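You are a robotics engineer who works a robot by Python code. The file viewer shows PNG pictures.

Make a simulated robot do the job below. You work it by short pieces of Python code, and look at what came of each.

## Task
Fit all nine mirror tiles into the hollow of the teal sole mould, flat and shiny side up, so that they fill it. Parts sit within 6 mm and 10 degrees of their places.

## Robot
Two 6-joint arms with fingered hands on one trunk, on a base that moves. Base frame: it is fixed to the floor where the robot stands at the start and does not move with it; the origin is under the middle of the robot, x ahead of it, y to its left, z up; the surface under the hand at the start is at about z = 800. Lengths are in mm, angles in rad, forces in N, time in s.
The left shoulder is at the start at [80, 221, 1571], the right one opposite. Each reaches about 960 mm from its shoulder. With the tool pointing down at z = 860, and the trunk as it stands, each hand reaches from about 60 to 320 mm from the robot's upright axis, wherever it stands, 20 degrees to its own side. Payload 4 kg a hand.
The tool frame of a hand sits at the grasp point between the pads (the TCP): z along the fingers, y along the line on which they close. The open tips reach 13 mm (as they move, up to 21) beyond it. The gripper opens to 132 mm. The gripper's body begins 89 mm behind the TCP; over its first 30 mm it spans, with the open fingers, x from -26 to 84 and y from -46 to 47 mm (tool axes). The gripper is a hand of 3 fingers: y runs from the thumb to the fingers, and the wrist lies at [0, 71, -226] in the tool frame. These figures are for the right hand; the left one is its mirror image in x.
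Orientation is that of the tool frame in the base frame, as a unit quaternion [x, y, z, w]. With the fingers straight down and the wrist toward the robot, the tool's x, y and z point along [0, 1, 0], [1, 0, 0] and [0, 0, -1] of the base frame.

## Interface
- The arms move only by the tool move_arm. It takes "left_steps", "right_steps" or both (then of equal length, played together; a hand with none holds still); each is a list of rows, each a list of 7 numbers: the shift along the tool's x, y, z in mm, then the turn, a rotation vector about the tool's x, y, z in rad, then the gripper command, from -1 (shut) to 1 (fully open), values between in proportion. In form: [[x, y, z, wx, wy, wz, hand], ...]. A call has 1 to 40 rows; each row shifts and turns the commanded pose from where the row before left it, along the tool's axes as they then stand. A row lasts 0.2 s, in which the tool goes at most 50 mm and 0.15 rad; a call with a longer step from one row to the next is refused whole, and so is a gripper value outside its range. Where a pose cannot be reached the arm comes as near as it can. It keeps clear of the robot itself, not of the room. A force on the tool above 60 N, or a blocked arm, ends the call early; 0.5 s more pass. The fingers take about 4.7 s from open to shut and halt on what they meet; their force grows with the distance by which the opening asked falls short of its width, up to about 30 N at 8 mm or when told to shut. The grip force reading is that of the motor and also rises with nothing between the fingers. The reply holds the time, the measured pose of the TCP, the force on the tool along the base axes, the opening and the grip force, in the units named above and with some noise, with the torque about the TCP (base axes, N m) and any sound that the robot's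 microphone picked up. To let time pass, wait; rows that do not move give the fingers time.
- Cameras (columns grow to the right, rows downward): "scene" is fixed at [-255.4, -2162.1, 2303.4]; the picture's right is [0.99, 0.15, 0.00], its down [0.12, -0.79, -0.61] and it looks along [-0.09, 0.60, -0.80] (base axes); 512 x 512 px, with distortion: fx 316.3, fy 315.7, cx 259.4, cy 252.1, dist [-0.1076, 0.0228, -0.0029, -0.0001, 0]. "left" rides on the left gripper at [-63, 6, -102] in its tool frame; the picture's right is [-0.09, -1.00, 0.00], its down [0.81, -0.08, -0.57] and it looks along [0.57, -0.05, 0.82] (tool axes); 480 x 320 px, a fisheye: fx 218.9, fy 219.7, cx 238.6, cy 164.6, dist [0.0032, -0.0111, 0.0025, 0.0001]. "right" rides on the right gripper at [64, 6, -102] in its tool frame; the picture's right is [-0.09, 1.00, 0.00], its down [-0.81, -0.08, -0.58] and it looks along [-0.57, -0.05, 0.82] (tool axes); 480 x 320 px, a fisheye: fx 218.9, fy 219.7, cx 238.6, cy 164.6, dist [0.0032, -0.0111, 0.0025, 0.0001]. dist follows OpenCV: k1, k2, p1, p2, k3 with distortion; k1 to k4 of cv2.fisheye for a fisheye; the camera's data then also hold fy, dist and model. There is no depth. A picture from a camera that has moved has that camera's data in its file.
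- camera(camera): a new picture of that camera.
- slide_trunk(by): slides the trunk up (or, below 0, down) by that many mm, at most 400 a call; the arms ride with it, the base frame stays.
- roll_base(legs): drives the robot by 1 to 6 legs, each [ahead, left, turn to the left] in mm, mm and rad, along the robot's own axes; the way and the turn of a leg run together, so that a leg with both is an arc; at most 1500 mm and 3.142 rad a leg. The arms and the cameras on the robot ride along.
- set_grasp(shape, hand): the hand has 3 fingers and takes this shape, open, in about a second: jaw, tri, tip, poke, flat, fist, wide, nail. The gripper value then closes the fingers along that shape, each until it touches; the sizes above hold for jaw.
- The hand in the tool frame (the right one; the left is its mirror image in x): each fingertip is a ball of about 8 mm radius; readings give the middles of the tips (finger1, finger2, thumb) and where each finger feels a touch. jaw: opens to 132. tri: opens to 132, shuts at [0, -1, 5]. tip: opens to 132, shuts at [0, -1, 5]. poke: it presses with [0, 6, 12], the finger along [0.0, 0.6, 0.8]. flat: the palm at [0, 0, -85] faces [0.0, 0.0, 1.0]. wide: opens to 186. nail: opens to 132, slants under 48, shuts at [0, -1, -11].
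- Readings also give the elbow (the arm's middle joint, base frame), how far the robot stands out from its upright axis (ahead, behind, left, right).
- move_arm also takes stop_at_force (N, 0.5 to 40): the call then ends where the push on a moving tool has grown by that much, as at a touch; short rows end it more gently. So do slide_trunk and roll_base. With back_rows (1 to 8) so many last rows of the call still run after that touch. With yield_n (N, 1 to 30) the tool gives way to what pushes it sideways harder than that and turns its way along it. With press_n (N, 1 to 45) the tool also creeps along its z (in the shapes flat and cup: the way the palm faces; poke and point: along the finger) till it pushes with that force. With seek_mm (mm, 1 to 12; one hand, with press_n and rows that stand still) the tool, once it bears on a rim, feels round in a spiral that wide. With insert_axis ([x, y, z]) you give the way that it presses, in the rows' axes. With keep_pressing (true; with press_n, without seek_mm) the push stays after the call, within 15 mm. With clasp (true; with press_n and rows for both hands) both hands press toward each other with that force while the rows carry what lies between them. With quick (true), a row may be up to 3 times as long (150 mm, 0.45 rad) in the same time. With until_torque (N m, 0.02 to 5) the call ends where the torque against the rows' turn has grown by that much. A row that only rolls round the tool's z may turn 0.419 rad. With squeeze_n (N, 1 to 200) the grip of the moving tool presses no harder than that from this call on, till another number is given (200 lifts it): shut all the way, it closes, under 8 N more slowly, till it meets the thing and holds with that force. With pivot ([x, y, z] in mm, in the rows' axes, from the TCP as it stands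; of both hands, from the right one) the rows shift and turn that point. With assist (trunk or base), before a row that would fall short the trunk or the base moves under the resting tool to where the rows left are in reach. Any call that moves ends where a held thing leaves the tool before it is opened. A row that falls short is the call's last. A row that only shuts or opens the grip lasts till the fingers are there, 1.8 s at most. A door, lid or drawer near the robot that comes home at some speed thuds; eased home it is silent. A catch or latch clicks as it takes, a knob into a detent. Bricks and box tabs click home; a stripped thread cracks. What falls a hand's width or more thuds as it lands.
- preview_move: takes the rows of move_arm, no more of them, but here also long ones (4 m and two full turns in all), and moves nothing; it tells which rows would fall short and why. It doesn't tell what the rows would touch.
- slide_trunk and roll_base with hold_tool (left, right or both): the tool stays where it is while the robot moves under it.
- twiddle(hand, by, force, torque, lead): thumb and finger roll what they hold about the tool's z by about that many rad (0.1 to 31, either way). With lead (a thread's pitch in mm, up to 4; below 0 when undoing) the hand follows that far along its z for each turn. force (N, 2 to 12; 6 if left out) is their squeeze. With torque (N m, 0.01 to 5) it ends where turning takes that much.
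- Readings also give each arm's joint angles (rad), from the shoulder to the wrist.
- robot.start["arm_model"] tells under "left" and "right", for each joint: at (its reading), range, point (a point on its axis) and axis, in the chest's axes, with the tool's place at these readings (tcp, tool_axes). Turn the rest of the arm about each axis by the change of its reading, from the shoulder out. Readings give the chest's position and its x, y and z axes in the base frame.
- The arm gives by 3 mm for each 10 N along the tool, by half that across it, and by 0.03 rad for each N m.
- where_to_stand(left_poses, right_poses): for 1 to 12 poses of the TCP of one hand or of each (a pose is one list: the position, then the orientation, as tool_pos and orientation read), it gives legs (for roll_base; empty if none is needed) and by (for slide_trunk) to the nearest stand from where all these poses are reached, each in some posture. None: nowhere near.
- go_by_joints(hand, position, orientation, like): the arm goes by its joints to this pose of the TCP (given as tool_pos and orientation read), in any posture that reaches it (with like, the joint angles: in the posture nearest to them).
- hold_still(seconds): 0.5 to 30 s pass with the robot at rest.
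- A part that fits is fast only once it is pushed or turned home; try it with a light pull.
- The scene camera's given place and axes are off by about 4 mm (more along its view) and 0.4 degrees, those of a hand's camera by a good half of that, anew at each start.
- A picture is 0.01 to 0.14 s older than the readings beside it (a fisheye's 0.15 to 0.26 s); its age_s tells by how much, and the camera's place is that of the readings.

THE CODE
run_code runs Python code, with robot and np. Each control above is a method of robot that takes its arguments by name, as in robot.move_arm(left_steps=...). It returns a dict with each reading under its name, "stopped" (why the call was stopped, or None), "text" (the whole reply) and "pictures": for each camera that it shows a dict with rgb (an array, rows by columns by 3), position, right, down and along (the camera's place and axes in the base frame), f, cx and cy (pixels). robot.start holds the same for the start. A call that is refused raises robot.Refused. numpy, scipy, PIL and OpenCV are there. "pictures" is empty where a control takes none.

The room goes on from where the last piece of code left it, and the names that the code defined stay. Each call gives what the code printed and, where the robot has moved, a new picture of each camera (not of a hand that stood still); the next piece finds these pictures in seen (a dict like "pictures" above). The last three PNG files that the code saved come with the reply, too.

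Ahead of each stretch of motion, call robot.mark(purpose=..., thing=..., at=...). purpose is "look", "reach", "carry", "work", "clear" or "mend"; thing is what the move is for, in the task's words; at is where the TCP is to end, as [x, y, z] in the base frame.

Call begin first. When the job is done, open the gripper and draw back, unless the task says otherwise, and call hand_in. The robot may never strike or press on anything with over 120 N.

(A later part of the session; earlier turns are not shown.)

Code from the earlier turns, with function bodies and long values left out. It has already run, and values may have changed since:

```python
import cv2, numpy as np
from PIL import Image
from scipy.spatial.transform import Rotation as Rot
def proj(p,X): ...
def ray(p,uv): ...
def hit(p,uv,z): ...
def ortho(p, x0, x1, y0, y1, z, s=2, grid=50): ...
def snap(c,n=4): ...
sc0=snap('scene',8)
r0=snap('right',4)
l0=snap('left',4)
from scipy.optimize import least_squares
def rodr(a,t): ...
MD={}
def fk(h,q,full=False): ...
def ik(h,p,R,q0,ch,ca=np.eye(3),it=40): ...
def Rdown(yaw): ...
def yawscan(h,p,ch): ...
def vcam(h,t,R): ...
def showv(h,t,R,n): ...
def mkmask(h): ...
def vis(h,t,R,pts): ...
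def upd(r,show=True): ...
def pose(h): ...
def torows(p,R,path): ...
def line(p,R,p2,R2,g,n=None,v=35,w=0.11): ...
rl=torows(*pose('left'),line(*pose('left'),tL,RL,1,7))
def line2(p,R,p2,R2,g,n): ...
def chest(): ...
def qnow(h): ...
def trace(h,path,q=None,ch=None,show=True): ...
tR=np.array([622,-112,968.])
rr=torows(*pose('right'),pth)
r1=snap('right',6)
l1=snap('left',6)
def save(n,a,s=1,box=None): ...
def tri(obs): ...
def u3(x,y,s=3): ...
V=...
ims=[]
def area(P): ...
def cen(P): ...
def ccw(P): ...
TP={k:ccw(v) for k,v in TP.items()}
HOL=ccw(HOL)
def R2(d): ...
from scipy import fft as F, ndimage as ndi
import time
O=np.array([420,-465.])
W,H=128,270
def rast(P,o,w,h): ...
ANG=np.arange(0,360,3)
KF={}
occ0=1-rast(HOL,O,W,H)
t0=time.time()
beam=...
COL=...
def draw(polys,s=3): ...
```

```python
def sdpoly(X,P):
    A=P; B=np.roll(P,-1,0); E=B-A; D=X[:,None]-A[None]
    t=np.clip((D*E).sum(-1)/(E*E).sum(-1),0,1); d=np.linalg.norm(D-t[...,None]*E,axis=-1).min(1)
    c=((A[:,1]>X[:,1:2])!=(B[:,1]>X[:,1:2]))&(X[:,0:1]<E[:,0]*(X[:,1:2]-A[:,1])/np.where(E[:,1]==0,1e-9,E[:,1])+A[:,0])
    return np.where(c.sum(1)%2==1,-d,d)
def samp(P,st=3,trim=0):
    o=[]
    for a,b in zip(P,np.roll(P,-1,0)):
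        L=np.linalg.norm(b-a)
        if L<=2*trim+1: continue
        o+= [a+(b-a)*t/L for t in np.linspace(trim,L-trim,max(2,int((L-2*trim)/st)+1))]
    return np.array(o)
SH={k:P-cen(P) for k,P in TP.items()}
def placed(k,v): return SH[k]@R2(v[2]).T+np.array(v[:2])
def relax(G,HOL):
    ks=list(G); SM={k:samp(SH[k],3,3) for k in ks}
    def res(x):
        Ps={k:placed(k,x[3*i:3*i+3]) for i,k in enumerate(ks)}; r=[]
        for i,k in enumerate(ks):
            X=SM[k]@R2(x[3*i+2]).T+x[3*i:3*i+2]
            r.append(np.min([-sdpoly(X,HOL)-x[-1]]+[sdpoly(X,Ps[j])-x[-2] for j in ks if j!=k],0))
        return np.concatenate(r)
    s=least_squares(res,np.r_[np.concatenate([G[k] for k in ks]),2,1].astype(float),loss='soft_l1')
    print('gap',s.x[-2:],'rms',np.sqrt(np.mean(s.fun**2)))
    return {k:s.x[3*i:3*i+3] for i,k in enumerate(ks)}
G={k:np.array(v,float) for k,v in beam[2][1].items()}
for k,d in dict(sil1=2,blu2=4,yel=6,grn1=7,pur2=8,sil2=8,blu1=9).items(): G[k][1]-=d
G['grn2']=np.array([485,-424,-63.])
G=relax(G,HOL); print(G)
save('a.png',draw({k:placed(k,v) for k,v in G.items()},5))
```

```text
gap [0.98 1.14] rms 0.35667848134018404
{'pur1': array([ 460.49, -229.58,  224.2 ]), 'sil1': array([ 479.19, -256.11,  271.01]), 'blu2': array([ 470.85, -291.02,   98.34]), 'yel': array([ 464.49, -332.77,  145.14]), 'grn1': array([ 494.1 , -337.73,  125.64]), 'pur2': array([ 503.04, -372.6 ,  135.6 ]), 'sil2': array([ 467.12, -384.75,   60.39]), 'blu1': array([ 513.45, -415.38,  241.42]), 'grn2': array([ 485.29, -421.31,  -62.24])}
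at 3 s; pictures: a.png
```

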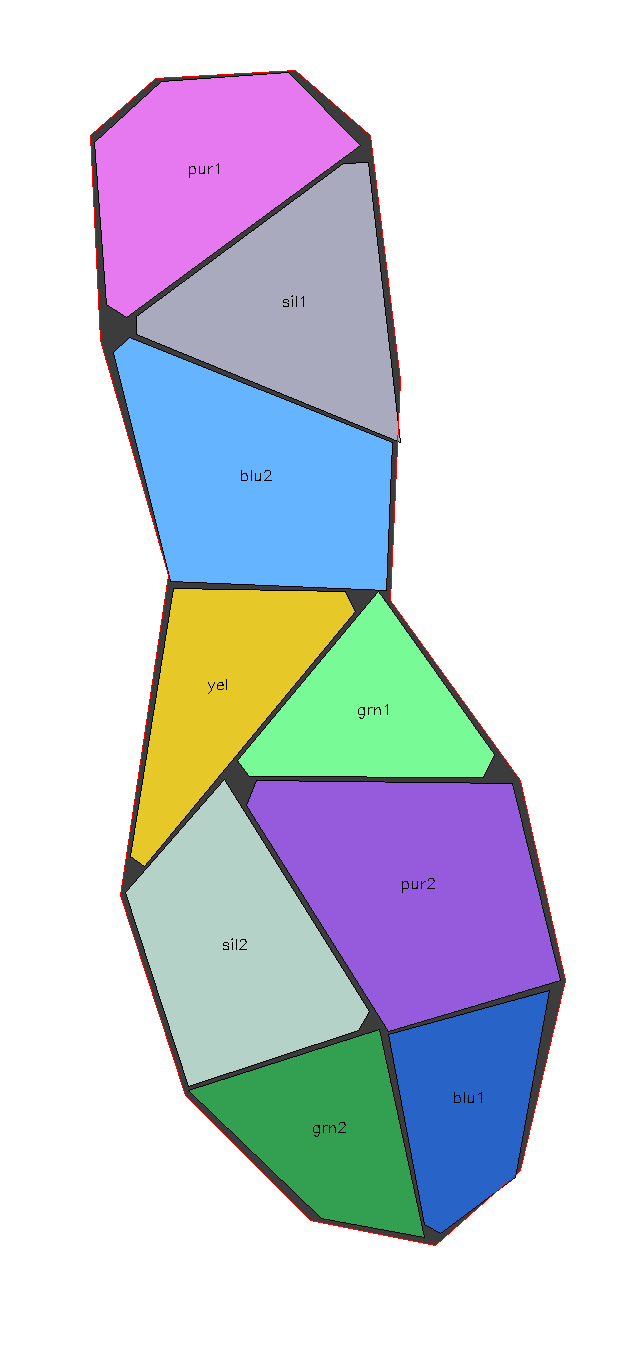

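```python
print('wall floor line',hit(r0,[u3(916,670),u3(917,895)],0),hit(sc0,[(418,290),(493,511)],0))
print('left wall',hit(sc0,[(100,197),(262,196)],0))
print('room corner',[ (p['position'][:2],ray(p,uv)[:,:2]/np.linalg.norm(ray(p,uv)[:,:2],axis=1)[:,None]) for p,uv in ((l0,[u3(908,240),u3(400,905)]),(l1,[u3(690,745),u3(470,885)]))])
print('stack top',tri([(l1,u3(1385,150)),(sc0,np.array([363,130])+u3(465,148,16))]))
print('sign top',tri([(l1,u3(818,655)),(sc0,np.array([363,130])+u3(680,70,16))]),tri([(l1,u3(818,655)),(l0,u3(1195,108))]))
print('handle',tri([(r1,u3(183,205)),(sc0,np.array([363,130])+u3(648,345,16))]))
print('orange toe',tri([(r1,u3(130,325)),(sc0,np.array([363,130])+u3(570,395,16))]))
print('tray',tri([(r1,u3(850,658)),(r0,u3(718,430))]))
print('base front',hit(r0,[u3(172,215),u3(215,255)],250),hit(sc0,[(350,205),(349,222),(297,215)],280))
sc1=snap('scene',6); save('a.png',sc1['rgb'],5,(280,0,480,250))
RB=7.7
def contacts(P,c,psi,r=RB):
    # P polygon, c a point on the grasp line; tool x = psi+90deg
    y=R2(psi)@[1,0]; x=R2(psi+90)@[1,0]; out=[]
    for off,sg in ((12,1),(-12,1),(0,-1)):
        s=sg*np.arange(60,-40,-0.25); X=c+off*x+s[:,None]*y; d=sdpoly(X,P); i=np.nonzero(d<r)[0]
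        if len(i)==0: return None
        i=i[0]; b=X[i]; g=sdpoly(b+np.array([[.05,0],[0,.05]]),P)-d[i]
        out.append((s[i],np.degrees(np.arctan2(g@x,sg*g@y)),b))
    return out
GP={k:placed(k,v) for k,v in G.items()}
CAND={}
for k,P in GP.items():
    c0=cen(P); L=[]
    for a,b in zip(P,np.roll(P,-1,0)):
        if np.linalg.norm(b-a)<15: continue
        n=np.degrees(np.arctan2(-(b-a)[0],(b-a)[1]))
        for typ,psis in (('edge',[n]),('strad',n+180+np.arange(-20,21,2))):
            best=None
            for psi in psis:
                x=R2(psi+90)@[1,0]; offs=np.arange(-12,12.1,1); cs=[contacts(P,c0+o*x,psi) for o in offs]
                for i in range(2,len(offs)-2):
                    if any(c is None for c in cs[i-2:i+3]): continue
                    c=cs[i]
                    if abs(c[0][0]-c[1][0])>1.5: continue
                    if typ=='edge': q=max(max(abs(d[0][1]),abs(d[1][1]),abs(d[2][1])) for d in cs[i-2:i+3])+abs(offs[i])
                    else:
                        if c[0][1]<5 or c[1][1]>-5: continue
                        q=max(abs(d[2][1]) for d in cs[i-2:i+3])+0.3*max(abs(c[0][1]),abs(c[1][1]))+abs(offs[i])
                    if best is None or q<best['q']:
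                        best=dict(q=q,typ=typ,psi=(psi+180)%360-180,off=offs[i],c=c0+offs[i]*x+R2(psi)@[1,0]*((c[0][0]+c[1][0])/4+c[2][0]/2),w=(c[0][0]+c[1][0])/2-c[2][0]-16,ang=np.array([d[1] for d in c]),balls=np.array([d[2] for d in c]))
            if best and best['q']<45:
                best['over']={j:round(float(8-sdpoly(best['balls'],GP[j]).min()),1) for j in GP if j!=k and sdpoly(best['balls'],GP[j]).min()<8.5}
                L.append(best)
    CAND[k]=sorted(L,key=lambda g:g['q']); print(k,'turn',round((G[k][2]+180)%360-180))
    for i,g in enumerate(CAND[k]): print('  ',i,g['typ'],'q%.0f goal %.0f pick %.0f off %.0f w %.0f'%(g['q'],g['psi'],(g['psi']-G[k][2]+180)%360-180,g['off'],g['w']),g['ang'].round(),g['over'])
```

```text
wall floor line [[ 1060.83 -1564.01     0.  ]
 [ 1344.8  -3452.84     0.  ]] [[  886.91  -623.28     0.  ]
 [ 1180.12 -2171.46     0.  ]]
left wall [[-2365.46    50.2      0.  ]
 [ -616.81   320.32     0.  ]]
room corner [(array([649.8, 364.2]), array([[0.4 , 0.92],
       [0.4 , 0.92]])), (array([539.7, 289.6]), array([[0.55, 0.83],
       [0.57, 0.82]]))]
stack top (array([432.8 , 158.43, 920.76]), [array([-5.8, -3.9]), array([-0.7, -0.4])])
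sign top (array([597.  , 376.19, 848.17]), [array([-2.9, -1.7]), array([-0.5, -0. ])]) (array([593.36, 372.31, 854.53]), [array([-0.9, -2.4]), array([1.1, 2.7])])
handle (array([502.89, -11.27, 928.69]), [array([1.4, 0.2]), array([-0.1, -0.1])])
orange toe (array([463.06, -33.89, 920.05]), [array([8.7, 1.1]), array([-0.4, -1.2])])
tray (array([ 634.19, -320.07,  822.4 ]), [array([ 0.1, -0. ]), array([-0.1,  0.1])])
base front [[-238.39 -128.01  250.  ]
 [-163.61 -222.22  250.  ]] [[ 243.21   29.75  280.  ]
 [ 229.6  -187.64  280.  ]
 [-229.64 -176.11  280.  ]]
pur1 turn -136
   0 edge q6 goal -54 pick 82 off 0 w 33 [ 0. -0. -6.] {'sil1': 14.7}
   1 strad q11 goal 126 pick -98 off 1 w 31 [  6. -32.   0.] {'sil1': 14.7}
   2 strad q22 goal 4 pick 140 off 5 w 43 [ 40. -58.   0.] {'sil1': 11.7}
   3 strad q33 goal -128 pick 8 off 2 w 49 [ 74. -48.   6.] {'sil1': 9.7, 'blu2': 5.2}
   4 edge q35 goal 94 pick -130 off -3 w 34 [ 15.   0. -32.] {'sil1': 14.5}
   5 edge q40 goal 133 pick -92 off 1 w 32 [ 10. -38.   6.] {'sil1': 14.7}
   6 edge q40 goal 44 pick -180 off -8 w 57 [ 11. -15. -13.] {'blu2': 2.6}
sil1 turn -89
   0 edge q6 goal 7 pick 96 off 0 w 49 [-0. -0.  6.] {'pur1': 3.1, 'blu2': 2.6}
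   1 strad q18 goal -53 pick 36 off 0 w 38 [ 60. -59.   0.] {'pur1': 14.7, 'blu2': 14.7}
   2 strad q18 goal -173 pick -84 off 0 w 39 [ 61. -60.   0.] {'pur1': 14.6, 'blu2': 14.4}
   3 strad q19 goal 68 pick 157 off -1 w 38 [ 59. -61.   0.] {'pur1': 14.8, 'blu2': 14.5}
   4 edge q20 goal 127 pick -144 off 0 w 51 [0. 0. 4.] {'pur1': 14.8, 'blu2': 2.1}
   5 edge q21 goal -112 pick -23 off 2 w 48 [-0. -0. -4.] {'pur1': 2.5, 'blu2': 14.6}
blu2 turn 98
   0 edge q16 goal -166 pick 95 off 0 w 49 [-0.  0.  6.] {'sil1': 2.2}
   1 edge q20 goal -92 pick 169 off 0 w 39 [-0.  0. 20.] {'sil1': 14.5, 'yel': 13.4, 'grn1': 1.6}
   2 edge q20 goal 68 pick -30 off 0 w 39 [  0.  -0. -20.] {'sil1': 14.6, 'yel': 13.9}
   3 edge q20 goal -2 pick -101 off -4 w 48 [ -0.  -0. -16.] {'sil1': 2.1}
   4 strad q20 goal 14 pick -85 off -4 w 44 [ 54. -16.   0.] {'sil1': 7.7}
   5 strad q20 goal -112 pick 150 off -4 w 36 [ 20. -54.   0.] {'sil1': 14.6, 'yel': 14.5}
yel turn 145
   0 strad q21 goal 140 pick -5 off -6 w 23 [ 30. -52.  -0.] {'blu2': 14.4, 'grn1': 14.6}
   1 edge q27 goal -40 pick 175 off 9 w 30 [-0.  0. -2.] {'blu2': 3.7, 'grn1': 14.6, 'pur2': 3.5}
   2 edge q30 goal 171 pick 26 off 0 w 26 [-0.  0. 30.] {'grn1': 14.7}
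grn1 turn 126
   0 edge q13 goal 36 pick -90 off 5 w 42 [0. 0. 0.] {'blu2': 2.4, 'yel': 6.1, 'pur2': 1.6, 'sil2': 8.7}
   1 strad q17 goal 90 pick -36 off -1 w 26 [ 50. -54.  -0.] {'blu2': 4.2, 'yel': 11.1, 'pur2': 14.7}
   2 edge q19 goal -90 pick 144 off 1 w 36 [ 0.  0. -3.] {'blu2': 10.2, 'pur2': 14.8}
   3 edge q20 goal 140 pick 15 off -5 w 39 [ 0.  0. -2.] {'blu2': 10.0, 'yel': 14.5, 'pur2': 8.7}
   4 strad q28 goal -146 pick 88 off -4 w 31 [ 56. -73.  -2.] {'yel': 14.8, 'pur2': 14.7, 'sil2': 0.2}
   5 strad q29 goal -38 pick -163 off 5 w 30 [ 73. -52.   2.] {'blu2': 0.0, 'yel': 14.7, 'pur2': 14.6}
pur2 turn 136
   0 edge q17 goal 89 pick -46 off 0 w 48 [ -0.   0. -17.] {'grn1': 14.6, 'blu1': 11.9, 'grn2': 2.7}
   1 edge q17 goal -73 pick 151 off 0 w 48 [-0.  0. 17.] {'grn1': 14.7, 'blu1': 12.1, 'grn2': 4.4}
   2 strad q17 goal -91 pick 134 off 0 w 44 [ 17. -57.  -0.] {'grn1': 14.5, 'sil2': 4.8, 'blu1': 14.6, 'grn2': 10.2}
   3 edge q18 goal -148 pick 76 off 0 w 45 [ 0. -0. 18.] {'sil2': 14.6, 'grn2': 1.8}
   4 edge q18 goal 14 pick -122 off 0 w 44 [  0.   0. -18.] {'sil2': 14.6}
   5 strad q20 goal 32 pick -104 off 3 w 42 [ 57. -18.   0.] {'grn1': 5.4, 'sil2': 14.6}
sil2 turn 60
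   0 edge q14 goal 32 pick -28 off 0 w 34 [ 0.  0. 14.] {'pur2': 14.6}
   1 edge q14 goal -162 pick 137 off 0 w 34 [ -0.   0. -14.] {'pur2': 14.5}
   2 edge q18 goal 139 pick 79 off -7 w 52 [ -0.   0. -11.] {'yel': 14.3, 'pur2': 5.6, 'blu1': 9.1, 'grn2': 5.4}
   3 strad q22 goal -41 pick -101 off 3 w 46 [ 64. -31.   0.] {'yel': 6.7, 'pur2': 13.9, 'blu1': 1.4, 'grn2': 14.5}
   4 strad q29 goal 104 pick 44 off -3 w 46 [ 35. -72.  -4.] {'yel': 10.8, 'grn1': 7.0, 'pur2': 8.2, 'grn2': 14.6}
   5 edge q31 goal -72 pick -132 off 0 w 52 [  0.   0. -31.] {'yel': 14.4, 'grn2': 14.6}
   6 strad q35 goal -168 pick 132 off -7 w 32 [  6. -27. -20.] {'pur2': 14.6}
blu1 turn -119
   0 edge q21 goal -10 pick 108 off 0 w 26 [ -0.  -0. -21.] {'grn2': 14.2}
   1 edge q21 goal -169 pick -51 off 0 w 26 [ 0. -0. 21.] {'sil2': 2.1, 'grn2': 14.6}
   2 edge q21 goal 105 pick -136 off 0 w 36 [  2.  -0. -21.] {'pur2': 14.4, 'sil2': 5.3, 'grn2': 1.8}
   3 strad q21 goal -75 pick 44 off -8 w 35 [ 21. -44.   0.] {'pur2': 13.5, 'sil2': 1.4, 'grn2': 3.2}
   4 strad q23 goal 112 pick -129 off 1 w 35 [ 28.  -7. -14.] {'pur2': 14.7, 'sil2': 9.5, 'grn2': 3.1}
   5 strad q25 goal 170 pick -72 off -6 w 24 [ 21. -65.   0.] {'pur2': 11.3, 'sil2': 3.7, 'grn2': 14.4}
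grn2 turn -62
   0 strad q23 goal 46 pick 108 off 4 w 26 [ 62. -34.   0.] {'pur2': 3.3, 'sil2': 11.7, 'blu1': 14.2}
   1 edge q25 goal -134 pick -72 off -7 w 34 [ 0. -0. -3.] {'pur2': 13.0, 'sil2': 0.5, 'blu1': 2.4}
   2 strad q27 goal 82 pick 144 off -3 w 32 [ 26. -69.   2.] {'pur2': 7.2, 'sil2': 14.6, 'blu1': 8.1}
   3 edge q28 goal 108 pick 170 off 0 w 36 [ 0. -0. 28.] {'pur2': 4.6, 'sil2': 14.8}
   4 strad q33 goal -72 pick -10 off 8 w 33 [ 84. -28.  -0.] {'pur2': 0.7, 'sil2': 14.3, 'blu1': 8.1}
   5 edge q34 goal 12 pick 74 off 0 w 32 [  0.   0. -34.] {'pur2': 2.5, 'blu1': 14.8}
   6 strad q36 goal -170 pick -108 off -9 w 30 [ 36. -82.  -2.] {'sil2': 10.7, 'blu1': 14.3}
at 3 s; pictures: a.png
```

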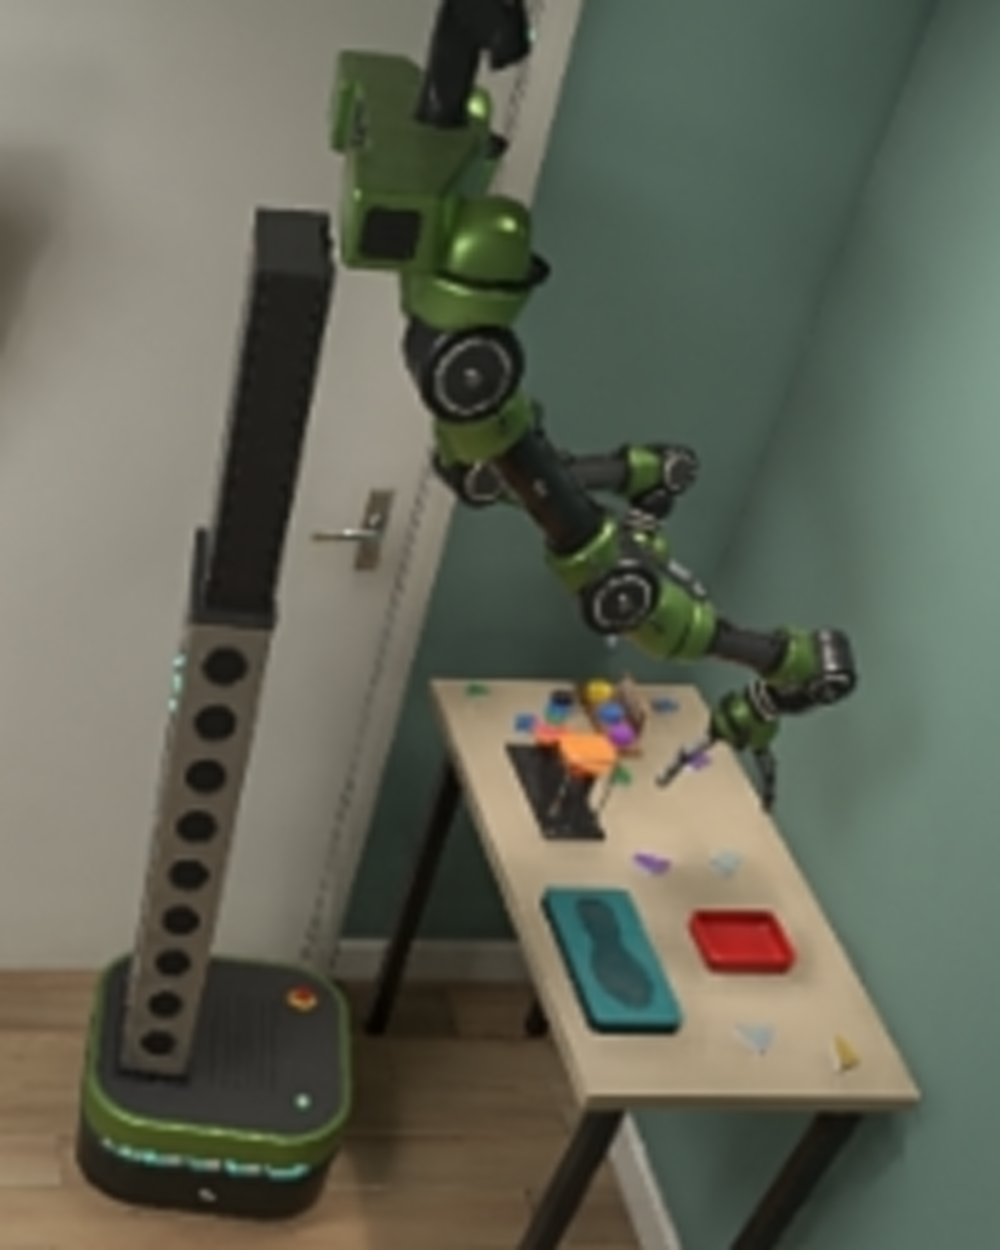

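```python
U=np.array([0.9879,0.155,0]); Vv=np.array([-0.155,0.9879,0])
def azplot(p,a0,a1,e0,e1):
    az=np.radians(np.arange(a0,a1,0.05)); el=np.radians(np.linspace(e0,e1,200)); A,E=np.meshgrid(az,el)
    X=p['position']+1000*np.stack([np.cos(A)*np.cos(E),np.sin(A)*np.cos(E),np.sin(E)],-1); uv=proj(p,X).astype(np.float32)
    g=cv2.remap(p['rgb'].mean(-1).astype(np.float32),uv[...,0],uv[...,1],cv2.INTER_CUBIC).mean(0); g=g-ndi.gaussian_filter1d(g,15)
    return np.degrees(az[30+np.argmin(g[30:-30])])
a0=azplot(l0,15,32,-55,-25); a1=azplot(l1,25,43,-52,-35); print(a0,a1)
t=np.linalg.solve(np.c_[R2(a0)[:,0],-R2(a1)[:,0]],l1['position'][:2]-l0['position'][:2]); C=np.r_[l0['position'][:2]+t[0]*R2(a0)[:,0],0]; print(C,C@U,C@Vv)
print(r0['rgb'][240,302:314].round(), r0['rgb'][280,302:314].round())
for u in (305,306,307,308,309): print(u,hit(r0,[(u,240),(u,280)],0)@U,hit(r0,[(u,240),(u,280)],90)@U)
print('table edge',hit(r0,[u3(1112,250),u3(1090,10)],800)@U,hit(l1,[u3(565,680),u3(618,5)],802)@U)
save('a.png',sc1['rgb'],8,(395,190,512,340))
for h in MD:
    m=MD[h]; print(h,m['R'].T@(m['pt'][4]-m['tcp']),m['R'].T@m['ax'][5])
```

```text
29.85000000000021 41.45000000000023
[576.61 322.2    0.  ] 619.5773136218156 228.9270038929928
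[[115.  98.  74.]
 [113.  96.  73.]
 [120. 105.  82.]
 [145. 132. 112.]
 [170. 160. 142.]
 [179. 172. 156.]
 [166. 165. 151.]
 [136. 141. 129.]
 [105. 115. 102.]
 [ 94. 108.  96.]
 [ 95. 110.  98.]
 [ 95. 112. 100.]] [[108.  92.  68.]
 [106.  91.  67.]
 [107.  93.  70.]
 [121. 109.  88.]
 [149. 139. 120.]
 [162. 157. 139.]
 [146. 146. 130.]
 [113. 120. 106.]
 [ 96. 110.  96.]
 [ 95. 111.  98.]
 [ 96. 113. 101.]
 [ 96. 114. 101.]]
305 [798.99 788.58] [784.2  774.64]
306 [808.25 801.22] [792.71 786.25]
307 [817.54 813.91] [801.25 797.91]
308 [826.87 826.67] [809.82 809.64]
309 [836.23 839.5 ] [818.42 821.42]
table edge [803.66 804.08] [807.19 810.26]
left [  -0.06   70.7  -225.55] [-0.    0.64 -0.77]
right [   0.01   70.73 -225.69] [ 0.   -0.64  0.77]
at 3 s; pictures: a.png
```

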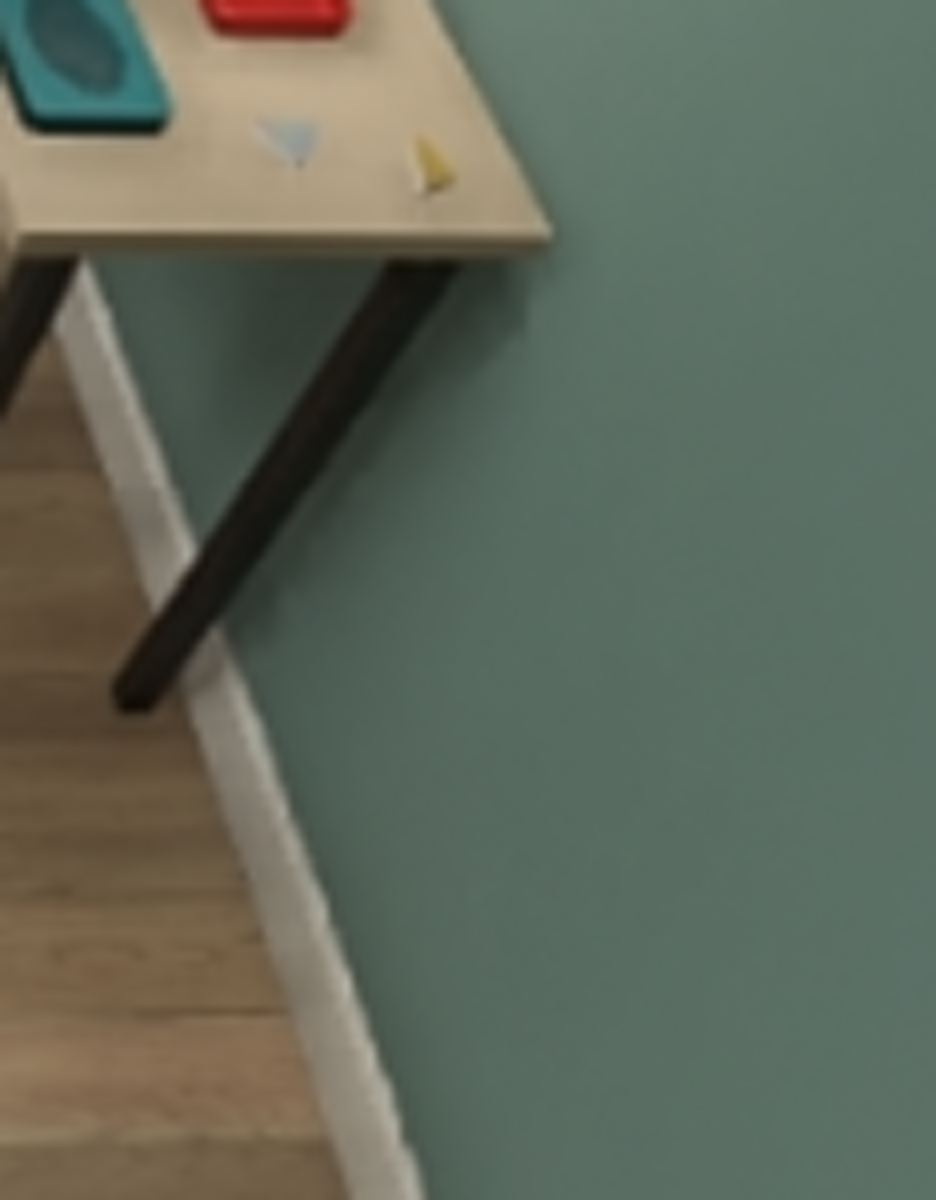

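```python
a0=azplot(l0,58,75,-55,-25); a1=azplot(l1,48,64,-52,-35); print(a0,a1)
t=np.linalg.solve(np.c_[R2(a0)[:,0],-R2(a1)[:,0]],l1['position'][:2]-l0['position'][:2]); C=np.r_[l0['position'][:2]+t[0]*R2(a0)[:,0],0]; print(C,C@U,C@Vv)
WR=np.array([0,70.7,-225.6])
def wrap(a): return (a+np.pi)%(2*np.pi)-np.pi
def sang(a,b,ax): return np.arctan2(np.cross(a,b)@ax,a@b-(a@ax)*(b@ax))
def aik(h,p,R,ch,ca=np.eye(3)):
    m=MD[h]; Wc=ca.T@(np.asarray(p)+R@WR-ch); Rc=ca.T@R; s,e,w=m['pt'][1],m['pt'][2],m['pt'][4]
    L1=np.linalg.norm(e-s);L2=np.linalg.norm(w-e); d=Wc-s; D=np.linalg.norm(d)
    if D>L1+L2-1: return []
    el=lambda v:np.arctan2(v[2],np.hypot(v[0],v[1]))
    dq0=wrap(np.arctan2(d[1],d[0])-np.arctan2((w-s)[1],(w-s)[0]))*np.sign(m['ax'][0][2])
    b=np.pi-np.arccos((L1*L1+L2*L2-D*D)/(2*L1*L2)); a1=el(d)-np.arccos((L1*L1+D*D-L2*L2)/(2*L1*D))
    dq=[dq0,a1-el(e-s),b-(el(w-e)-el(e-s))]
    R3=rodr(m['ax'][0],dq[0])@rodr(m['ax'][1],dq[1])@rodr(m['ax'][2],dq[2])
    a4=m['ax'][3]; Z4=rodr(a4,-m['at'][3]); a5=Z4@m['ax'][4]; Z5=Z4@rodr(m['ax'][4],-m['at'][4]); a6=Z5@m['ax'][5]; R0=Z5@rodr(m['ax'][5],-m['at'][5])@m['R']
    M=R3.T@Rc@R0.T; v=M@a6; out=[]
    for sg in (-1,1):
        q5=sg*np.arccos(np.clip(v@a6,-1,1)); q4=sang(rodr(a5,q5)@a6,v,a4); N=(rodr(a4,q4)@rodr(a5,q5)).T@M; q6=sang(a5,N@a5,a6)
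        q=np.r_[m['at'][:3]+dq,q4,q5,q6]; out.append((q,np.minimum(q-m['rng'][:,0],m['rng'][:,1]-q).min()))
    return out
for h in MD: print(qnow(h),aik(h,*pose(h),*chest()))
TC={k:cen(P) for k,P in TP.items()}
def pickpose(k,g): return TC[k]+R2(-G[k][2])@(g['c']-G[k][:2]),g['psi']-G[k][2]
def wallclear(h,p,R):
    sx=1 if h=='right' else -1
    B=[((0,71,-226),62),((0,26,-172),50),((sx*62,6,-108),30),((0,0,-115),50),((0,45,-30),25),((0,-45,-30),15)]
    return min(min(818-(p+R@np.array(c))@U,415-(p+R@np.array(c))@Vv)-r for c,r in B)
def stand(bx,by,hd,z): return np.array([bx+3,by,z]),Rot.from_euler('z',hd,degrees=True).as_matrix()
def okq(h,p,R,stn):
    for q,mg in aik(h,p,R,*stn):
        if mg>0.08 and abs(q[4])>0.2 and q[2]>0.5: return q
def opts(stn,show=False,only=None):
    o={}
    for k in CAND:
        o[k]=[]
        for i,g in enumerate(CAND[k]):
            if only and i not in only[k]: continue
            c,ps=pickpose(k,g)
            for h in MD:
                wc=wallclear(h,np.r_[c,817],Rdown(ps))
                if wc<5: continue
                qs=[]
                for p,R in ((np.r_[c,817],Rdown(ps)),(np.r_[g['c'],833],Rdown(g['psi'])),(np.r_[c,857],Rdown(ps)),(np.r_[g['c'],863],Rdown(g['psi']))):
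                    q=okq(h,p,R,stn)
                    if q is None: break
                    qs.append(q)
                else: o[k].append((i,h[0],round(np.abs(qs[0]-qs[1]).max(),1),round(wc)))
        if show: print('  ',k,[(a,b,float(c),d) for a,b,c,d in o[k]])
    return o
for s_ in [(150,-100,0,1400),(220,-100,0,1480),(280,-100,0,1550),(250,-150,-20,1500),(250,-50,25,1500)]:
    print(s_); opts(stand(*s_),True)
```

```text
65.84999999999955 54.89999999999961
[751.42 590.85   0.  ] 833.9144520635484 467.2332605536639
[ 0.39  0.33  1.26  0.35 -1.94 -0.49] [(array([ 0.38,  0.34,  1.23,  0.35, -1.93, -0.49]), np.float64(0.07341169409667314)), (array([ 0.38,  0.34,  1.23, -2.79,  1.93,  2.65]), np.float64(0.06955499081178074))]
[-0.13  0.68  0.7   0.3  -1.97  0.34] [(array([-0.12,  0.72,  0.61,  0.29, -1.92,  0.32]), np.float64(0.08350020473812725)), (array([-0.12,  0.72,  0.61, -2.85,  1.92, -2.82]), np.float64(0.011842931485642083))]
(150, -100, 0, 1400)
   pur1 [(1, 'r', 3.8, 169), (4, 'l', 4.2, 210), (5, 'r', 3.8, 167), (6, 'l', 4.2, 194)]
   sil1 [(4, 'r', 3.9, 159)]
   blu2 [(1, 'r', 3.0, 135)]
   yel []
   grn1 [(0, 'l', 3.2, 183), (1, 'r', 3.0, 128)]
   pur2 [(4, 'l', 3.4, 49), (5, 'l', 3.4, 45)]
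   sil2 [(1, 'l', 4.2, 59), (1, 'r', 4.0, 84), (2, 'l', 4.2, 37), (6, 'l', 4.2, 49), (6, 'r', 4.1, 78)]
   blu1 [(2, 'l', 5.6, 39), (5, 'l', 1.5, 24)]
   grn2 [(1, 'l', 2.1, 62), (1, 'r', 2.0, 62), (6, 'r', 5.3, 67)]
(220, -100, 0, 1480)
   pur1 [(1, 'r', 3.4, 169), (4, 'l', 4.0, 210), (5, 'r', 3.3, 167), (6, 'l', 3.9, 194)]
   sil1 [(4, 'r', 3.4, 159)]
   blu2 [(2, 'l', 3.2, 169), (3, 'l', 3.1, 165), (4, 'l', 3.0, 162)]
   yel []
   grn1 [(0, 'l', 2.9, 183), (1, 'r', 2.7, 128), (2, 'r', 2.4, 187), (4, 'l', 2.5, 144)]
   pur2 [(4, 'l', 3.2, 49), (5, 'l', 3.2, 45)]
   sil2 [(1, 'l', 4.0, 59), (1, 'r', 3.5, 84), (2, 'l', 3.9, 37), (6, 'l', 3.9, 49), (6, 'r', 3.5, 78)]
   blu1 [(5, 'l', 1.7, 24)]
   grn2 [(6, 'l', 4.2, 67)]
(280, -100, 0, 1550)
   pur1 [(1, 'l', 1.7, 207), (1, 'r', 3.0, 169), (4, 'l', 3.9, 210), (5, 'r', 2.9, 167), (6, 'l', 3.6, 194)]
   sil1 [(1, 'r', 1.7, 94), (2, 'r', 2.8, 130), (4, 'r', 2.8, 159)]
   blu2 [(2, 'l', 3.2, 169), (3, 'l', 3.4, 165), (4, 'l', 3.0, 162), (5, 'l', 2.9, 111)]
   yel []
   grn1 [(0, 'l', 2.7, 183), (1, 'r', 2.4, 128), (4, 'l', 2.0, 144)]
   pur2 [(5, 'l', 3.0, 45)]
   sil2 [(0, 'r', 1.6, 16), (1, 'r', 2.8, 84), (2, 'l', 3.5, 37), (2, 'r', 1.6, 41), (6, 'l', 3.6, 49), (6, 'r', 2.7, 78)]
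   blu1 []
   grn2 []
(250, -150, -20, 1500)
   pur1 [(1, 'r', 3.4, 169), (2, 'l', 1.7, 188), (4, 'l', 4.1, 210), (5, 'r', 3.4, 167), (6, 'l', 3.8, 194)]
   sil1 [(0, 'l', 1.2, 129), (2, 'r', 3.6, 130), (3, 'l', 4.2, 165), (4, 'r', 3.5, 159)]
   blu2 [(2, 'l', 3.8, 169), (4, 'l', 4.1, 162)]
   yel []
   grn1 [(0, 'l', 3.3, 183)]
   pur2 [(4, 'l', 3.7, 49), (5, 'l', 3.6, 45)]
   sil2 [(1, 'l', 3.6, 59), (2, 'l', 3.6, 37), (5, 'r', 1.7, 67), (6, 'l', 3.5, 49)]
   blu1 [(5, 'l', 2.2, 24)]
   grn2 []
(250, -50, 25, 1500)
   pur1 [(1, 'r', 2.5, 169), (4, 'l', 3.8, 210), (4, 'r', 3.4, 194), (5, 'l', 1.9, 206), (5, 'r', 2.3, 167), (6, 'l', 3.7, 194)]
   sil1 [(3, 'r', 3.4, 170), (4, 'r', 3.0, 159)]
   blu2 [(0, 'l', 2.5, 92), (2, 'r', 2.9, 145), (4, 'l', 2.5, 162)]
   yel []
   grn1 [(0, 'r', 3.6, 144), (1, 'r', 3.3, 128)]
   pur2 [(5, 'r', 3.7, 10)]
   sil2 [(2, 'l', 3.8, 37)]
   blu1 []
   grn2 []
at 3 s; pictures: none, as the robot has not moved
```

```python
import itertools
def vik(h,p,psi,Z):
    # Z: stands (n,4); tool straight down
    sg=1 if h=='left' else -1; hd=np.radians(Z[:,2]); R=Rdown(psi); Wp=p+R@WR
    sh=np.c_[Z[:,0]+77*np.cos(hd)-sg*221*np.sin(hd),Z[:,1]+77*np.sin(hd)+sg*221*np.cos(hd),Z[:,3]-3]
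    d=Wp-sh; D=np.linalg.norm(d,axis=1); L1,L2=376.9,344.1; ok=D<L1+L2-1; D=np.minimum(D,L1+L2-1)
    az=np.arctan2(d[:,1],d[:,0]); b=np.pi-np.arccos((L1*L1+L2*L2-D*D)/(2*L1*L2)); a1=np.arctan2(d[:,2],np.hypot(d[:,0],d[:,1]))-np.arccos((L1*L1+D*D-L2*L2)/(2*L1*D))
    q1=a1+0.854+0.6123; q2=b+0.475-0.2638; pt=q1+q2-1.567
    f=np.c_[np.cos(az)*np.cos(pt),np.sin(az)*np.cos(pt),np.sin(pt)]; n0=np.c_[np.sin(az),-np.cos(az),0*az]; a=R@np.array([0,-0.643,0.766])
    q4=-np.arccos(np.clip(f@a,-1,1)); n=np.cross(a,f); n/=np.linalg.norm(n,axis=1)[:,None]
    q3=np.arctan2((np.cross(n0,n)*f).sum(1),(n0*n).sum(1)); q5=np.arctan2(np.cross(n,-R[:,0])@a,n@-R[:,0])
    q=np.c_[sg*wrap(az-hd),q1,q2,-sg*q3,q4,-sg*q5]; r=MD[h]['rng']; mg=np.minimum(q-r[:,0],r[:,1]-q).min(1)
    return q,ok&(mg>0.07)&(q4<-0.3)&(q2>0.55)&(q[:,0]>-1.15)&(q1>-0.6)
print(vik('left',np.array([600,100,830.]),-100,np.array([[100,0,10,1450.]])),aik('left',np.array([600,100,830.]),Rdown(-100),*stand(100,0,10,1447))[0])
print('legs',hit(sc1,[np.array([280,0])+u3(378,1032,5),(375,279),(412,279)],0)@np.c_[U,Vv])
LEGS=np.array([365*U+300*Vv,365*U-620*Vv])[:,:2]
def legclear(s):
    d=np.abs((LEGS-s[:2])@R2(s[2]))-[170,170]; return (np.linalg.norm(np.maximum(d,0),axis=1)-105-28).min()
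Z=np.array([s for s in itertools.product(range(60,381,40),range(-300,61,40),range(-45,46,15),range(1380,1581,40)) if legclear(np.array(s))>35 and np.array(s[:2])@U[:2]<330-abs(s[2]-9) and np.array(s[:2])@Vv[:2]<5],float); print(len(Z))
ALLOW=dict(pur1=[0,1],sil1=[0,5],blu2=[0,3],yel=[1],grn1=[0,2,3],pur2=[3,4,5],sil2=[0,1],blu1=[0,1,2,4,5],grn2=[1,3])
FE={}
for k in ALLOW:
    for i in ALLOW[k]:
        g=CAND[k][i]; c,ps=pickpose(k,g)
        for h in MD:
            wc=wallclear(h,np.r_[c,817],Rdown(ps))
            if wc<8: print(k,i,h,'wall',round(wc)); continue
            qa,oa=vik(h,np.r_[c,817],ps,Z); oa&=vik(h,np.r_[c,850],ps,Z)[1]
            qb,ob=vik(h,np.r_[g['c'],833],g['psi'],Z); ob&=vik(h,np.r_[g['c'],850],g['psi'],Z)[1]
            print(k,i,h,oa.sum(),ob.sum(),(oa&ob).sum())
            if oa.any() and ob.any(): FE[k,i,h]=(qa,oa,qb,ob)
```

```text
(array([[-0.59,  0.31,  1.23, -0.68, -1.71, -1.37]]), array([ True])) (array([-0.59,  0.31,  1.23, -0.68, -1.71, -1.37]), np.float64(0.30212009708359067))
legs [[ 412.75  266.32]
 [ 421.53 -636.08]
 [ 757.82 -640.16]]
2160
pur1 0 left 1703 74 59
pur1 0 right 280 1085 172
pur1 1 left 1081 794 513
pur1 1 right 1654 1016 869
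sil1 0 left 653 658 222
sil1 0 right 1643 158 111
sil1 5 left 16 462 6
sil1 5 right 42 1470 35
blu2 0 left 546 890 118
blu2 0 right 4 873 0
blu2 3 left 1355 509 176
blu2 3 right 241 165 19
yel 1 left 260 113 11
yel 1 right 835 434 66
grn1 0 left 1772 1168 992
grn1 0 right 1019 366 211
grn1 2 left 1779 115 104
grn1 2 right 563 1375 165
grn1 3 left 80 864 38
grn1 3 right 159 1388 10
pur2 3 left 432 717 115
pur2 3 right 2 1513 0
pur2 4 left 1617 748 667
pur2 4 right 224 238 35
pur2 5 left 1577 1048 962
pur2 5 right 504 427 139
sil2 0 left 66 1045 57
sil2 0 right 440 465 116
sil2 1 left 1671 712 689
sil2 1 right 1129 1075 400
blu1 0 left wall 1
blu1 0 right 1 147 0
blu1 1 left wall -6
blu1 1 right wall -6
blu1 2 left 773 715 203
blu1 2 right 96 1667 33
blu1 4 left 962 598 169
blu1 4 right 73 1642 10
blu1 5 left 1169 881 567
blu1 5 right wall 5
grn2 1 left 1353 396 169
grn2 1 right 233 1511 91
grn2 3 left 1204 591 250
grn2 3 right 98 1546 60
at 3 s; pictures: none, as the robot has not moved
```

```python
dxy=np.linalg.norm(Z[:,None,:2]-Z[None,:,:2],axis=-1); dh=np.abs(Z[:,None,2]-Z[None,:,2]); dzz=np.abs(Z[:,None,3]-Z[None,:,3])
CM=(((dxy+dh)>0)*4+dxy/100+dh/20+(dzz>0)*1.5+dzz/100).astype(np.float32)
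def plan(order,hands,c0=None,extra={}):
    cur=[(None,np.arange(len(Z)),(np.linalg.norm(Z[:,:2],axis=1)/100+abs(Z[:,2])/20+abs(Z[:,3]-1572)/100) if c0 is None else c0,None,[[] for z in Z])]
    for n,k in enumerate(order):
        nxt=[]
        for (kk,i,h),(qa,oa,qb,ob) in FE.items():
            if kk!=k or hands[n] not in (h[0],'*'): continue
            g=CAND[k][i]; ov=max([0]+[v for j,v in g['over'].items() if j in order[:n]]); pen=min(ov,8)*0.8+extra.get((k,i),0)
            A=np.nonzero(oa)[0];B=np.nonzero(ob)[0]; best=np.full(len(A),1e9); hist=[None]*len(A)
            for hp,I,c,qp,hs in cur:
                M=c[:,None]+CM[np.ix_(I,A)]+(0.9*np.abs(qp[:,None,5]-qa[A][None,:,5]) if hp==h else 5); j=M.argmin(0); v=M.min(0)
                for a in np.nonzero(v<best)[0]: best[a]=v[a]; hist[a]=hs[j[a]]
            M=best[:,None]+CM[np.ix_(A,B)]+0.9*np.abs(qa[A][:,None,5]-qb[B][None,:,5])+pen; j=M.argmin(0)
            nxt.append((h,B,M.min(0),qb[B],[hist[j[b]]+[(k,i,h,ov,Z[A[j[b]]],qa[A[j[b]]],Z[B[b]],qb[B[b]])] for b in range(len(B))]))
        cur=nxt
    b=min(cur,key=lambda a:a[2].min()); print('cost',b[2].min())
    for s in b[4][b[2].argmin()]: print(' ',*s)
    return b[4][b[2].argmin()]
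np.set_printoptions(precision=1,suppress=True,linewidth=200)
for o in ['pur1 sil1 yel grn1 blu2 blu1 grn2 pur2 sil2','pur1 sil1 yel grn1 blu2 grn2 blu1 pur2 sil2','pur1 sil1 yel blu1 grn2 pur2 sil2 grn1 blu2','pur1 blu1 grn2 pur2 sil2 yel grn1 blu2 sil1','pur1 blu1 grn2 pur2 grn1 sil2 yel sil1 blu2']:
    plan(o.split(),'*********')
```

```text
cost 51.161494507700326
  pur1 0 left 0 [ 220. -220.  -45. 1580.] [ 1.4 -0.4  1.5  0.5 -1.6  0.8] [ 220. -220.  -45. 1580.] [-0.4 -0.4  1.6  0.2 -1.9  0.2]
  sil1 5 left 2.5 [ 220. -220.  -45. 1580.] [-0.1  0.4  0.6  0.3 -1.7  0.4] [ 220. -220.  -45. 1580.] [-0.7 -0.4  1.6 -0.3 -1.8 -0.5]
  yel 1 left 0 [ 220. -220.  -45. 1580.] [-0.1  0.4  0.6 -0.8 -0.7 -1.8] [ 220. -220.  -45. 1580.] [-0.4 -0.2  1.5  0.3 -1.9  0.5]
  grn1 2 left 0 [ 180. -260.  -15. 1580.] [ 1.1 -0.1  1.3  0.7 -1.2  1.4] [ 180. -260.  -15. 1580.] [-0.8  0.1  1.1 -0.3 -1.9 -0.5]
  blu2 0 left 2.2 [ 180. -260.  -15. 1580.] [ 1.6  0.2  0.9  0.2 -1.8  0.3] [ 180. -260.  -15. 1500.] [-0.9 -0.3  1.8 -0.7 -1.4 -1.6]
  blu1 5 left 0 [ 180. -260.  -15. 1500.] [ 1.   0.5  0.7 -0.7 -1.  -1.7] [ 180. -260.  -15. 1500.] [-0.9 -0.1  1.6 -0.6 -1.2 -2. ]
  grn2 1 left 2.4 [ 180. -260.  -15. 1500.] [ 1.7 -0.1  1.5 -0.4 -0.8 -2.5] [ 180. -260.  -15. 1500.] [-1.   0.1  1.4 -0.6 -1.8 -1.1]
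  pur2 4 left 0 [ 180. -260.  -15. 1500.] [ 0.8  0.1  1.3 -0.4 -0.8 -2.5] [ 180. -260.  -15. 1500.] [-0.6  0.   1.5  0.6 -1.8  1.1]
  sil2 1 left 14.5 [ 180. -260.  -15. 1500.] [ 0.4 -0.1  1.5  0.6 -1.1  2. ] [ 180. -260.  -15. 1500.] [-1.1 -0.1  1.6 -0.7 -1.6 -1.5]
cost 55.346805896556226
  pur1 0 left 0 [ 220. -220.  -45. 1580.] [ 1.4 -0.4  1.5  0.5 -1.6  0.8] [ 220. -220.  -45. 1580.] [-0.4 -0.4  1.6  0.2 -1.9  0.2]
  sil1 5 left 2.5 [ 220. -220.  -45. 1580.] [-0.1  0.4  0.6  0.3 -1.7  0.4] [ 220. -220.  -45. 1580.] [-0.7 -0.4  1.6 -0.3 -1.8 -0.5]
  yel 1 left 0 [ 220. -220.  -45. 1580.] [-0.1  0.4  0.6 -0.8 -0.7 -1.8] [ 220. -220.  -45. 1580.] [-0.4 -0.2  1.5  0.3 -1.9  0.5]
  grn1 2 left 0 [ 180. -260.  -15. 1580.] [ 1.1 -0.1  1.3  0.7 -1.2  1.4] [ 180. -260.  -15. 1580.] [-0.8  0.1  1.1 -0.3 -1.9 -0.5]
  blu2 0 left 2.2 [ 180. -260.  -15. 1580.] [ 1.6  0.2  0.9  0.2 -1.8  0.3] [ 180. -260.  -15. 1580.] [-0.9 -0.2  1.5 -0.7 -1.2 -1.5]
  grn2 1 left 0 [ 180. -260.  -15. 1580.] [ 1.7  0.   1.2 -0.5 -0.6 -2.4] [ 180. -260.  -15. 1500.] [-1.   0.1  1.4 -0.6 -1.8 -1.1]
  blu1 5 left 14.4 [ 180. -260.  -15. 1500.] [ 1.   0.5  0.7 -0.7 -1.  -1.7] [ 180. -260.  -15. 1500.] [-0.9 -0.1  1.6 -0.6 -1.2 -2. ]
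  pur2 4 left 0 [ 180. -260.  -15. 1500.] [ 0.8  0.1  1.3 -0.4 -0.8 -2.5] [ 180. -260.  -15. 1500.] [-0.6  0.   1.5  0.6 -1.8  1.1]
  sil2 1 left 14.5 [ 180. -260.  -15. 1500.] [ 0.4 -0.1  1.5  0.6 -1.1  2. ] [ 180. -260.  -15. 1500.] [-1.1 -0.1  1.6 -0.7 -1.6 -1.5]
cost 56.61972721622984
  pur1 0 right 0 [ 220. -100.    0. 1580.] [-0.8  0.2  0.9 -0.4 -1.7 -0.6] [ 220. -100.    0. 1580.] [-0.2 -0.4  1.6  0.6 -1.6  1. ]
  sil1 5 right 2.5 [ 220. -100.    0. 1580.] [ 0.3  0.4  0.6  0.  -1.7  0.1] [ 220. -100.    0. 1580.] [-0.  -0.5  1.7  0.8 -1.   1.6]
  yel 1 right 0 [ 220. -100.    0. 1580.] [ 0.3  0.4  0.7  0.4 -0.4  2.6] [ 220. -100.    0. 1580.] [ 0.2 -0.3  1.5  0.3 -1.9  0.5]
  blu1 5 left 0 [ 220. -100.    0. 1580.] [ 0.4  0.3  0.8 -0.8 -1.2 -1.3] [ 180. -260.  -15. 1580.] [-0.9  0.   1.2 -0.7 -1.  -1.8]
  grn2 1 left 2.4 [ 180. -260.  -15. 1580.] [ 1.7  0.   1.2 -0.5 -0.6 -2.4] [ 180. -260.  -15. 1580.] [-1.   0.2  1.  -0.6 -1.6 -1. ]
  pur2 5 left 0 [ 180. -260.  -15. 1580.] [ 0.8  0.3  0.9 -0.8 -0.8 -1.9] [ 180. -260.  -15. 1580.] [-0.6  0.   1.2  0.7 -1.4  1.2]
  sil2 0 left 14.6 [ 180. -260.  -15. 1580.] [ 0.2  0.4  0.7 -0.3 -1.7 -0.4] [ 180. -260.  -15. 1580.] [-0.7  0.   1.2  0.7 -1.4  1.3]
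  grn1 2 left 14.8 [ 180. -260.  -15. 1580.] [ 1.1 -0.1  1.3  0.7 -1.2  1.4] [ 180. -260.  -15. 1580.] [-0.8  0.1  1.1 -0.3 -1.9 -0.5]
  blu2 0 left 2.2 [ 180. -260.  -15. 1580.] [ 1.6  0.2  0.9  0.2 -1.8  0.3] [ 180. -260.  -15. 1580.] [-0.9 -0.2  1.5 -0.7 -1.2 -1.5]
cost 63.87125289584455
  pur1 1 left 0 [ 180. -140.  -15. 1580.] [-0.4 -0.   1.2 -0.6 -1.6 -0.9] [ 180. -140.  -15. 1580.] [-0.9 -0.3  1.5 -0.2 -0.6 -2.8]
  blu1 5 left 0 [ 180. -140.  -15. 1580.] [ 0.8  0.4  0.7 -0.8 -1.  -1.4] [ 180. -140.  -15. 1580.] [-1.   0.4  0.7 -0.8 -0.9 -1.6]
  grn2 1 left 2.4 [ 180. -140.  -15. 1580.] [ 1.7 -0.3  1.5 -0.6 -0.6 -2.3] [ 220. -220.  -45. 1580.] [-0.8 -0.   1.3 -0.5 -1.8 -0.7]
  pur2 5 left 0 [ 220. -220.  -45. 1580.] [ 1.6  0.   1.1 -0.6 -0.6 -2.2] [ 220. -220.  -45. 1580.] [-0.2 -0.3  1.5  0.7 -1.3  1.4]
  sil2 1 left 14.5 [ 220. -220.  -45. 1580.] [ 1.2 -0.3  1.4  0.8 -1.   1.6] [ 220. -220.  -45. 1580.] [-0.9 -0.2  1.4 -0.6 -1.6 -1.1]
  yel 1 left 3.5 [ 220. -220.  -45. 1580.] [-0.1  0.4  0.6 -0.8 -0.7 -1.8] [ 220. -220.  -45. 1580.] [-0.4 -0.2  1.5  0.3 -1.9  0.5]
  grn1 3 left 14.5 [ 220. -220.  -45. 1580.] [ 1.7 -0.   1.2 -0.4 -1.8 -0.6] [ 220. -220.  -45. 1580.] [-0.7 -0.5  1.6 -0.7 -0.8 -2. ]
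  blu2 3 left 0 [ 100. -300.  -30. 1580.] [ 1.7  0.   1.1 -0.2 -0.5 -2.8] [ 100. -300.  -30. 1580.] [ 0.  -0.1  1.4  0.3 -1.9  0.5]
  sil1 0 left 3.1 [ 100. -300.  -30. 1580.] [-0.   0.4  0.6  0.8 -0.8  1.7] [ 100. -300.  -30. 1580.] [ 0.2 -0.2  1.4  0.3 -1.9  0.5]
cost 63.900073880411405
  pur1 1 left 0 [ 180. -140.  -15. 1500.] [-0.4 -0.1  1.6 -0.6 -1.8 -1.1] [ 180. -140.  -15. 1500.] [-0.9 -0.3  1.8 -0.2 -0.8 -2.9]
  blu1 5 left 0 [ 180. -140.  -15. 1500.] [ 0.8  0.2  1.1 -0.7 -1.3 -1.6] [ 180. -140.  -15. 1500.] [-1.   0.3  1.2 -0.7 -1.2 -1.8]
  grn2 1 left 2.4 [ 180. -140.  -15. 1500.] [ 1.7 -0.4  1.8 -0.4 -0.8 -2.4] [ 180. -140.  -15. 1500.] [-1.1  0.5  0.8 -0.6 -1.7 -1. ]
  pur2 3 left 1.8 [ 180. -140.  -15. 1580.] [ 0.8  0.4  0.6  0.5 -1.6  0.7] [ 180. -140.  -15. 1580.] [-1.   0.5  0.6 -0.7 -1.4 -1. ]
  grn1 0 left 1.6 [ 180. -140.  -15. 1580.] [ 0.3 -0.2  1.4 -0.7 -1.3 -1.4] [ 180. -140.  -15. 1580.] [-0.7  0.2  1.   0.7 -1.3  1.4]
  sil2 1 left 14.5 [ 220. -220.  -45. 1580.] [ 1.2 -0.3  1.4  0.8 -1.   1.6] [ 220. -220.  -45. 1580.] [-0.9 -0.2  1.4 -0.6 -1.6 -1.1]
  yel 1 left 14.6 [ 220. -220.  -45. 1580.] [-0.1  0.4  0.6 -0.8 -0.7 -1.8] [ 220. -220.  -45. 1580.] [-0.4 -0.2  1.5  0.3 -1.9  0.5]
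  sil1 5 left 2.5 [ 220. -220.  -45. 1580.] [-0.1  0.4  0.6  0.3 -1.7  0.4] [ 220. -220.  -45. 1580.] [-0.7 -0.4  1.6 -0.3 -1.8 -0.5]
  blu2 0 left 2.2 [ 180. -260.  -15. 1580.] [ 1.6  0.2  0.9  0.2 -1.8  0.3] [ 180. -260.  -15. 1580.] [-0.9 -0.2  1.5 -0.7 -1.2 -1.5]
at 3 s; pictures: none, as the robot has not moved
```

```python
save('a.png',np.hstack([ortho(r1,400,640,-150,90,z,2.5,20) for z in (808,900,929)]))
def gdraw(k,g,s=4):
    im=draw(GP,s)
    for j,b in enumerate(g['balls']): cv2.circle(im,(int((b[0]-O[0])*s),int((H-b[1]+O[1])*s)),8*s,(255,0,0) if j==2 else (0,0,0),2)
    y=int((H-g['c'][1]+O[1])*s); im=np.pad(im,((200,200),(0,0),(0,0)),constant_values=255); return im[y:y+400]
L=[gdraw(k,CAND[k][i]) for k,i in [('pur1',0),('pur1',1),('sil1',5),('yel',1),('grn1',2),('blu2',0),('blu1',1),('grn2',1),('pur2',4)]]
save('b.png',np.vstack([np.hstack(L[i*3:i*3+3]) for i in range(3)]))
print(tri([(r1,u3(83,335)),(sc0,np.array([363,130])+u3(500,355,16))]))
print(hit(r1,[u3(355,166),u3(417,197),u3(270,315)],806))
```

```text
(array([432.9, -21. , 922.7]), [array([2.9, 0.3]), array([-0.1, -0.4])])
[[495.7  -5.  806. ]
 [517.6 -31.3 806. ]
 [421.4 -45.8 806. ]]
at 3 s; pictures: a.png, b.png
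```

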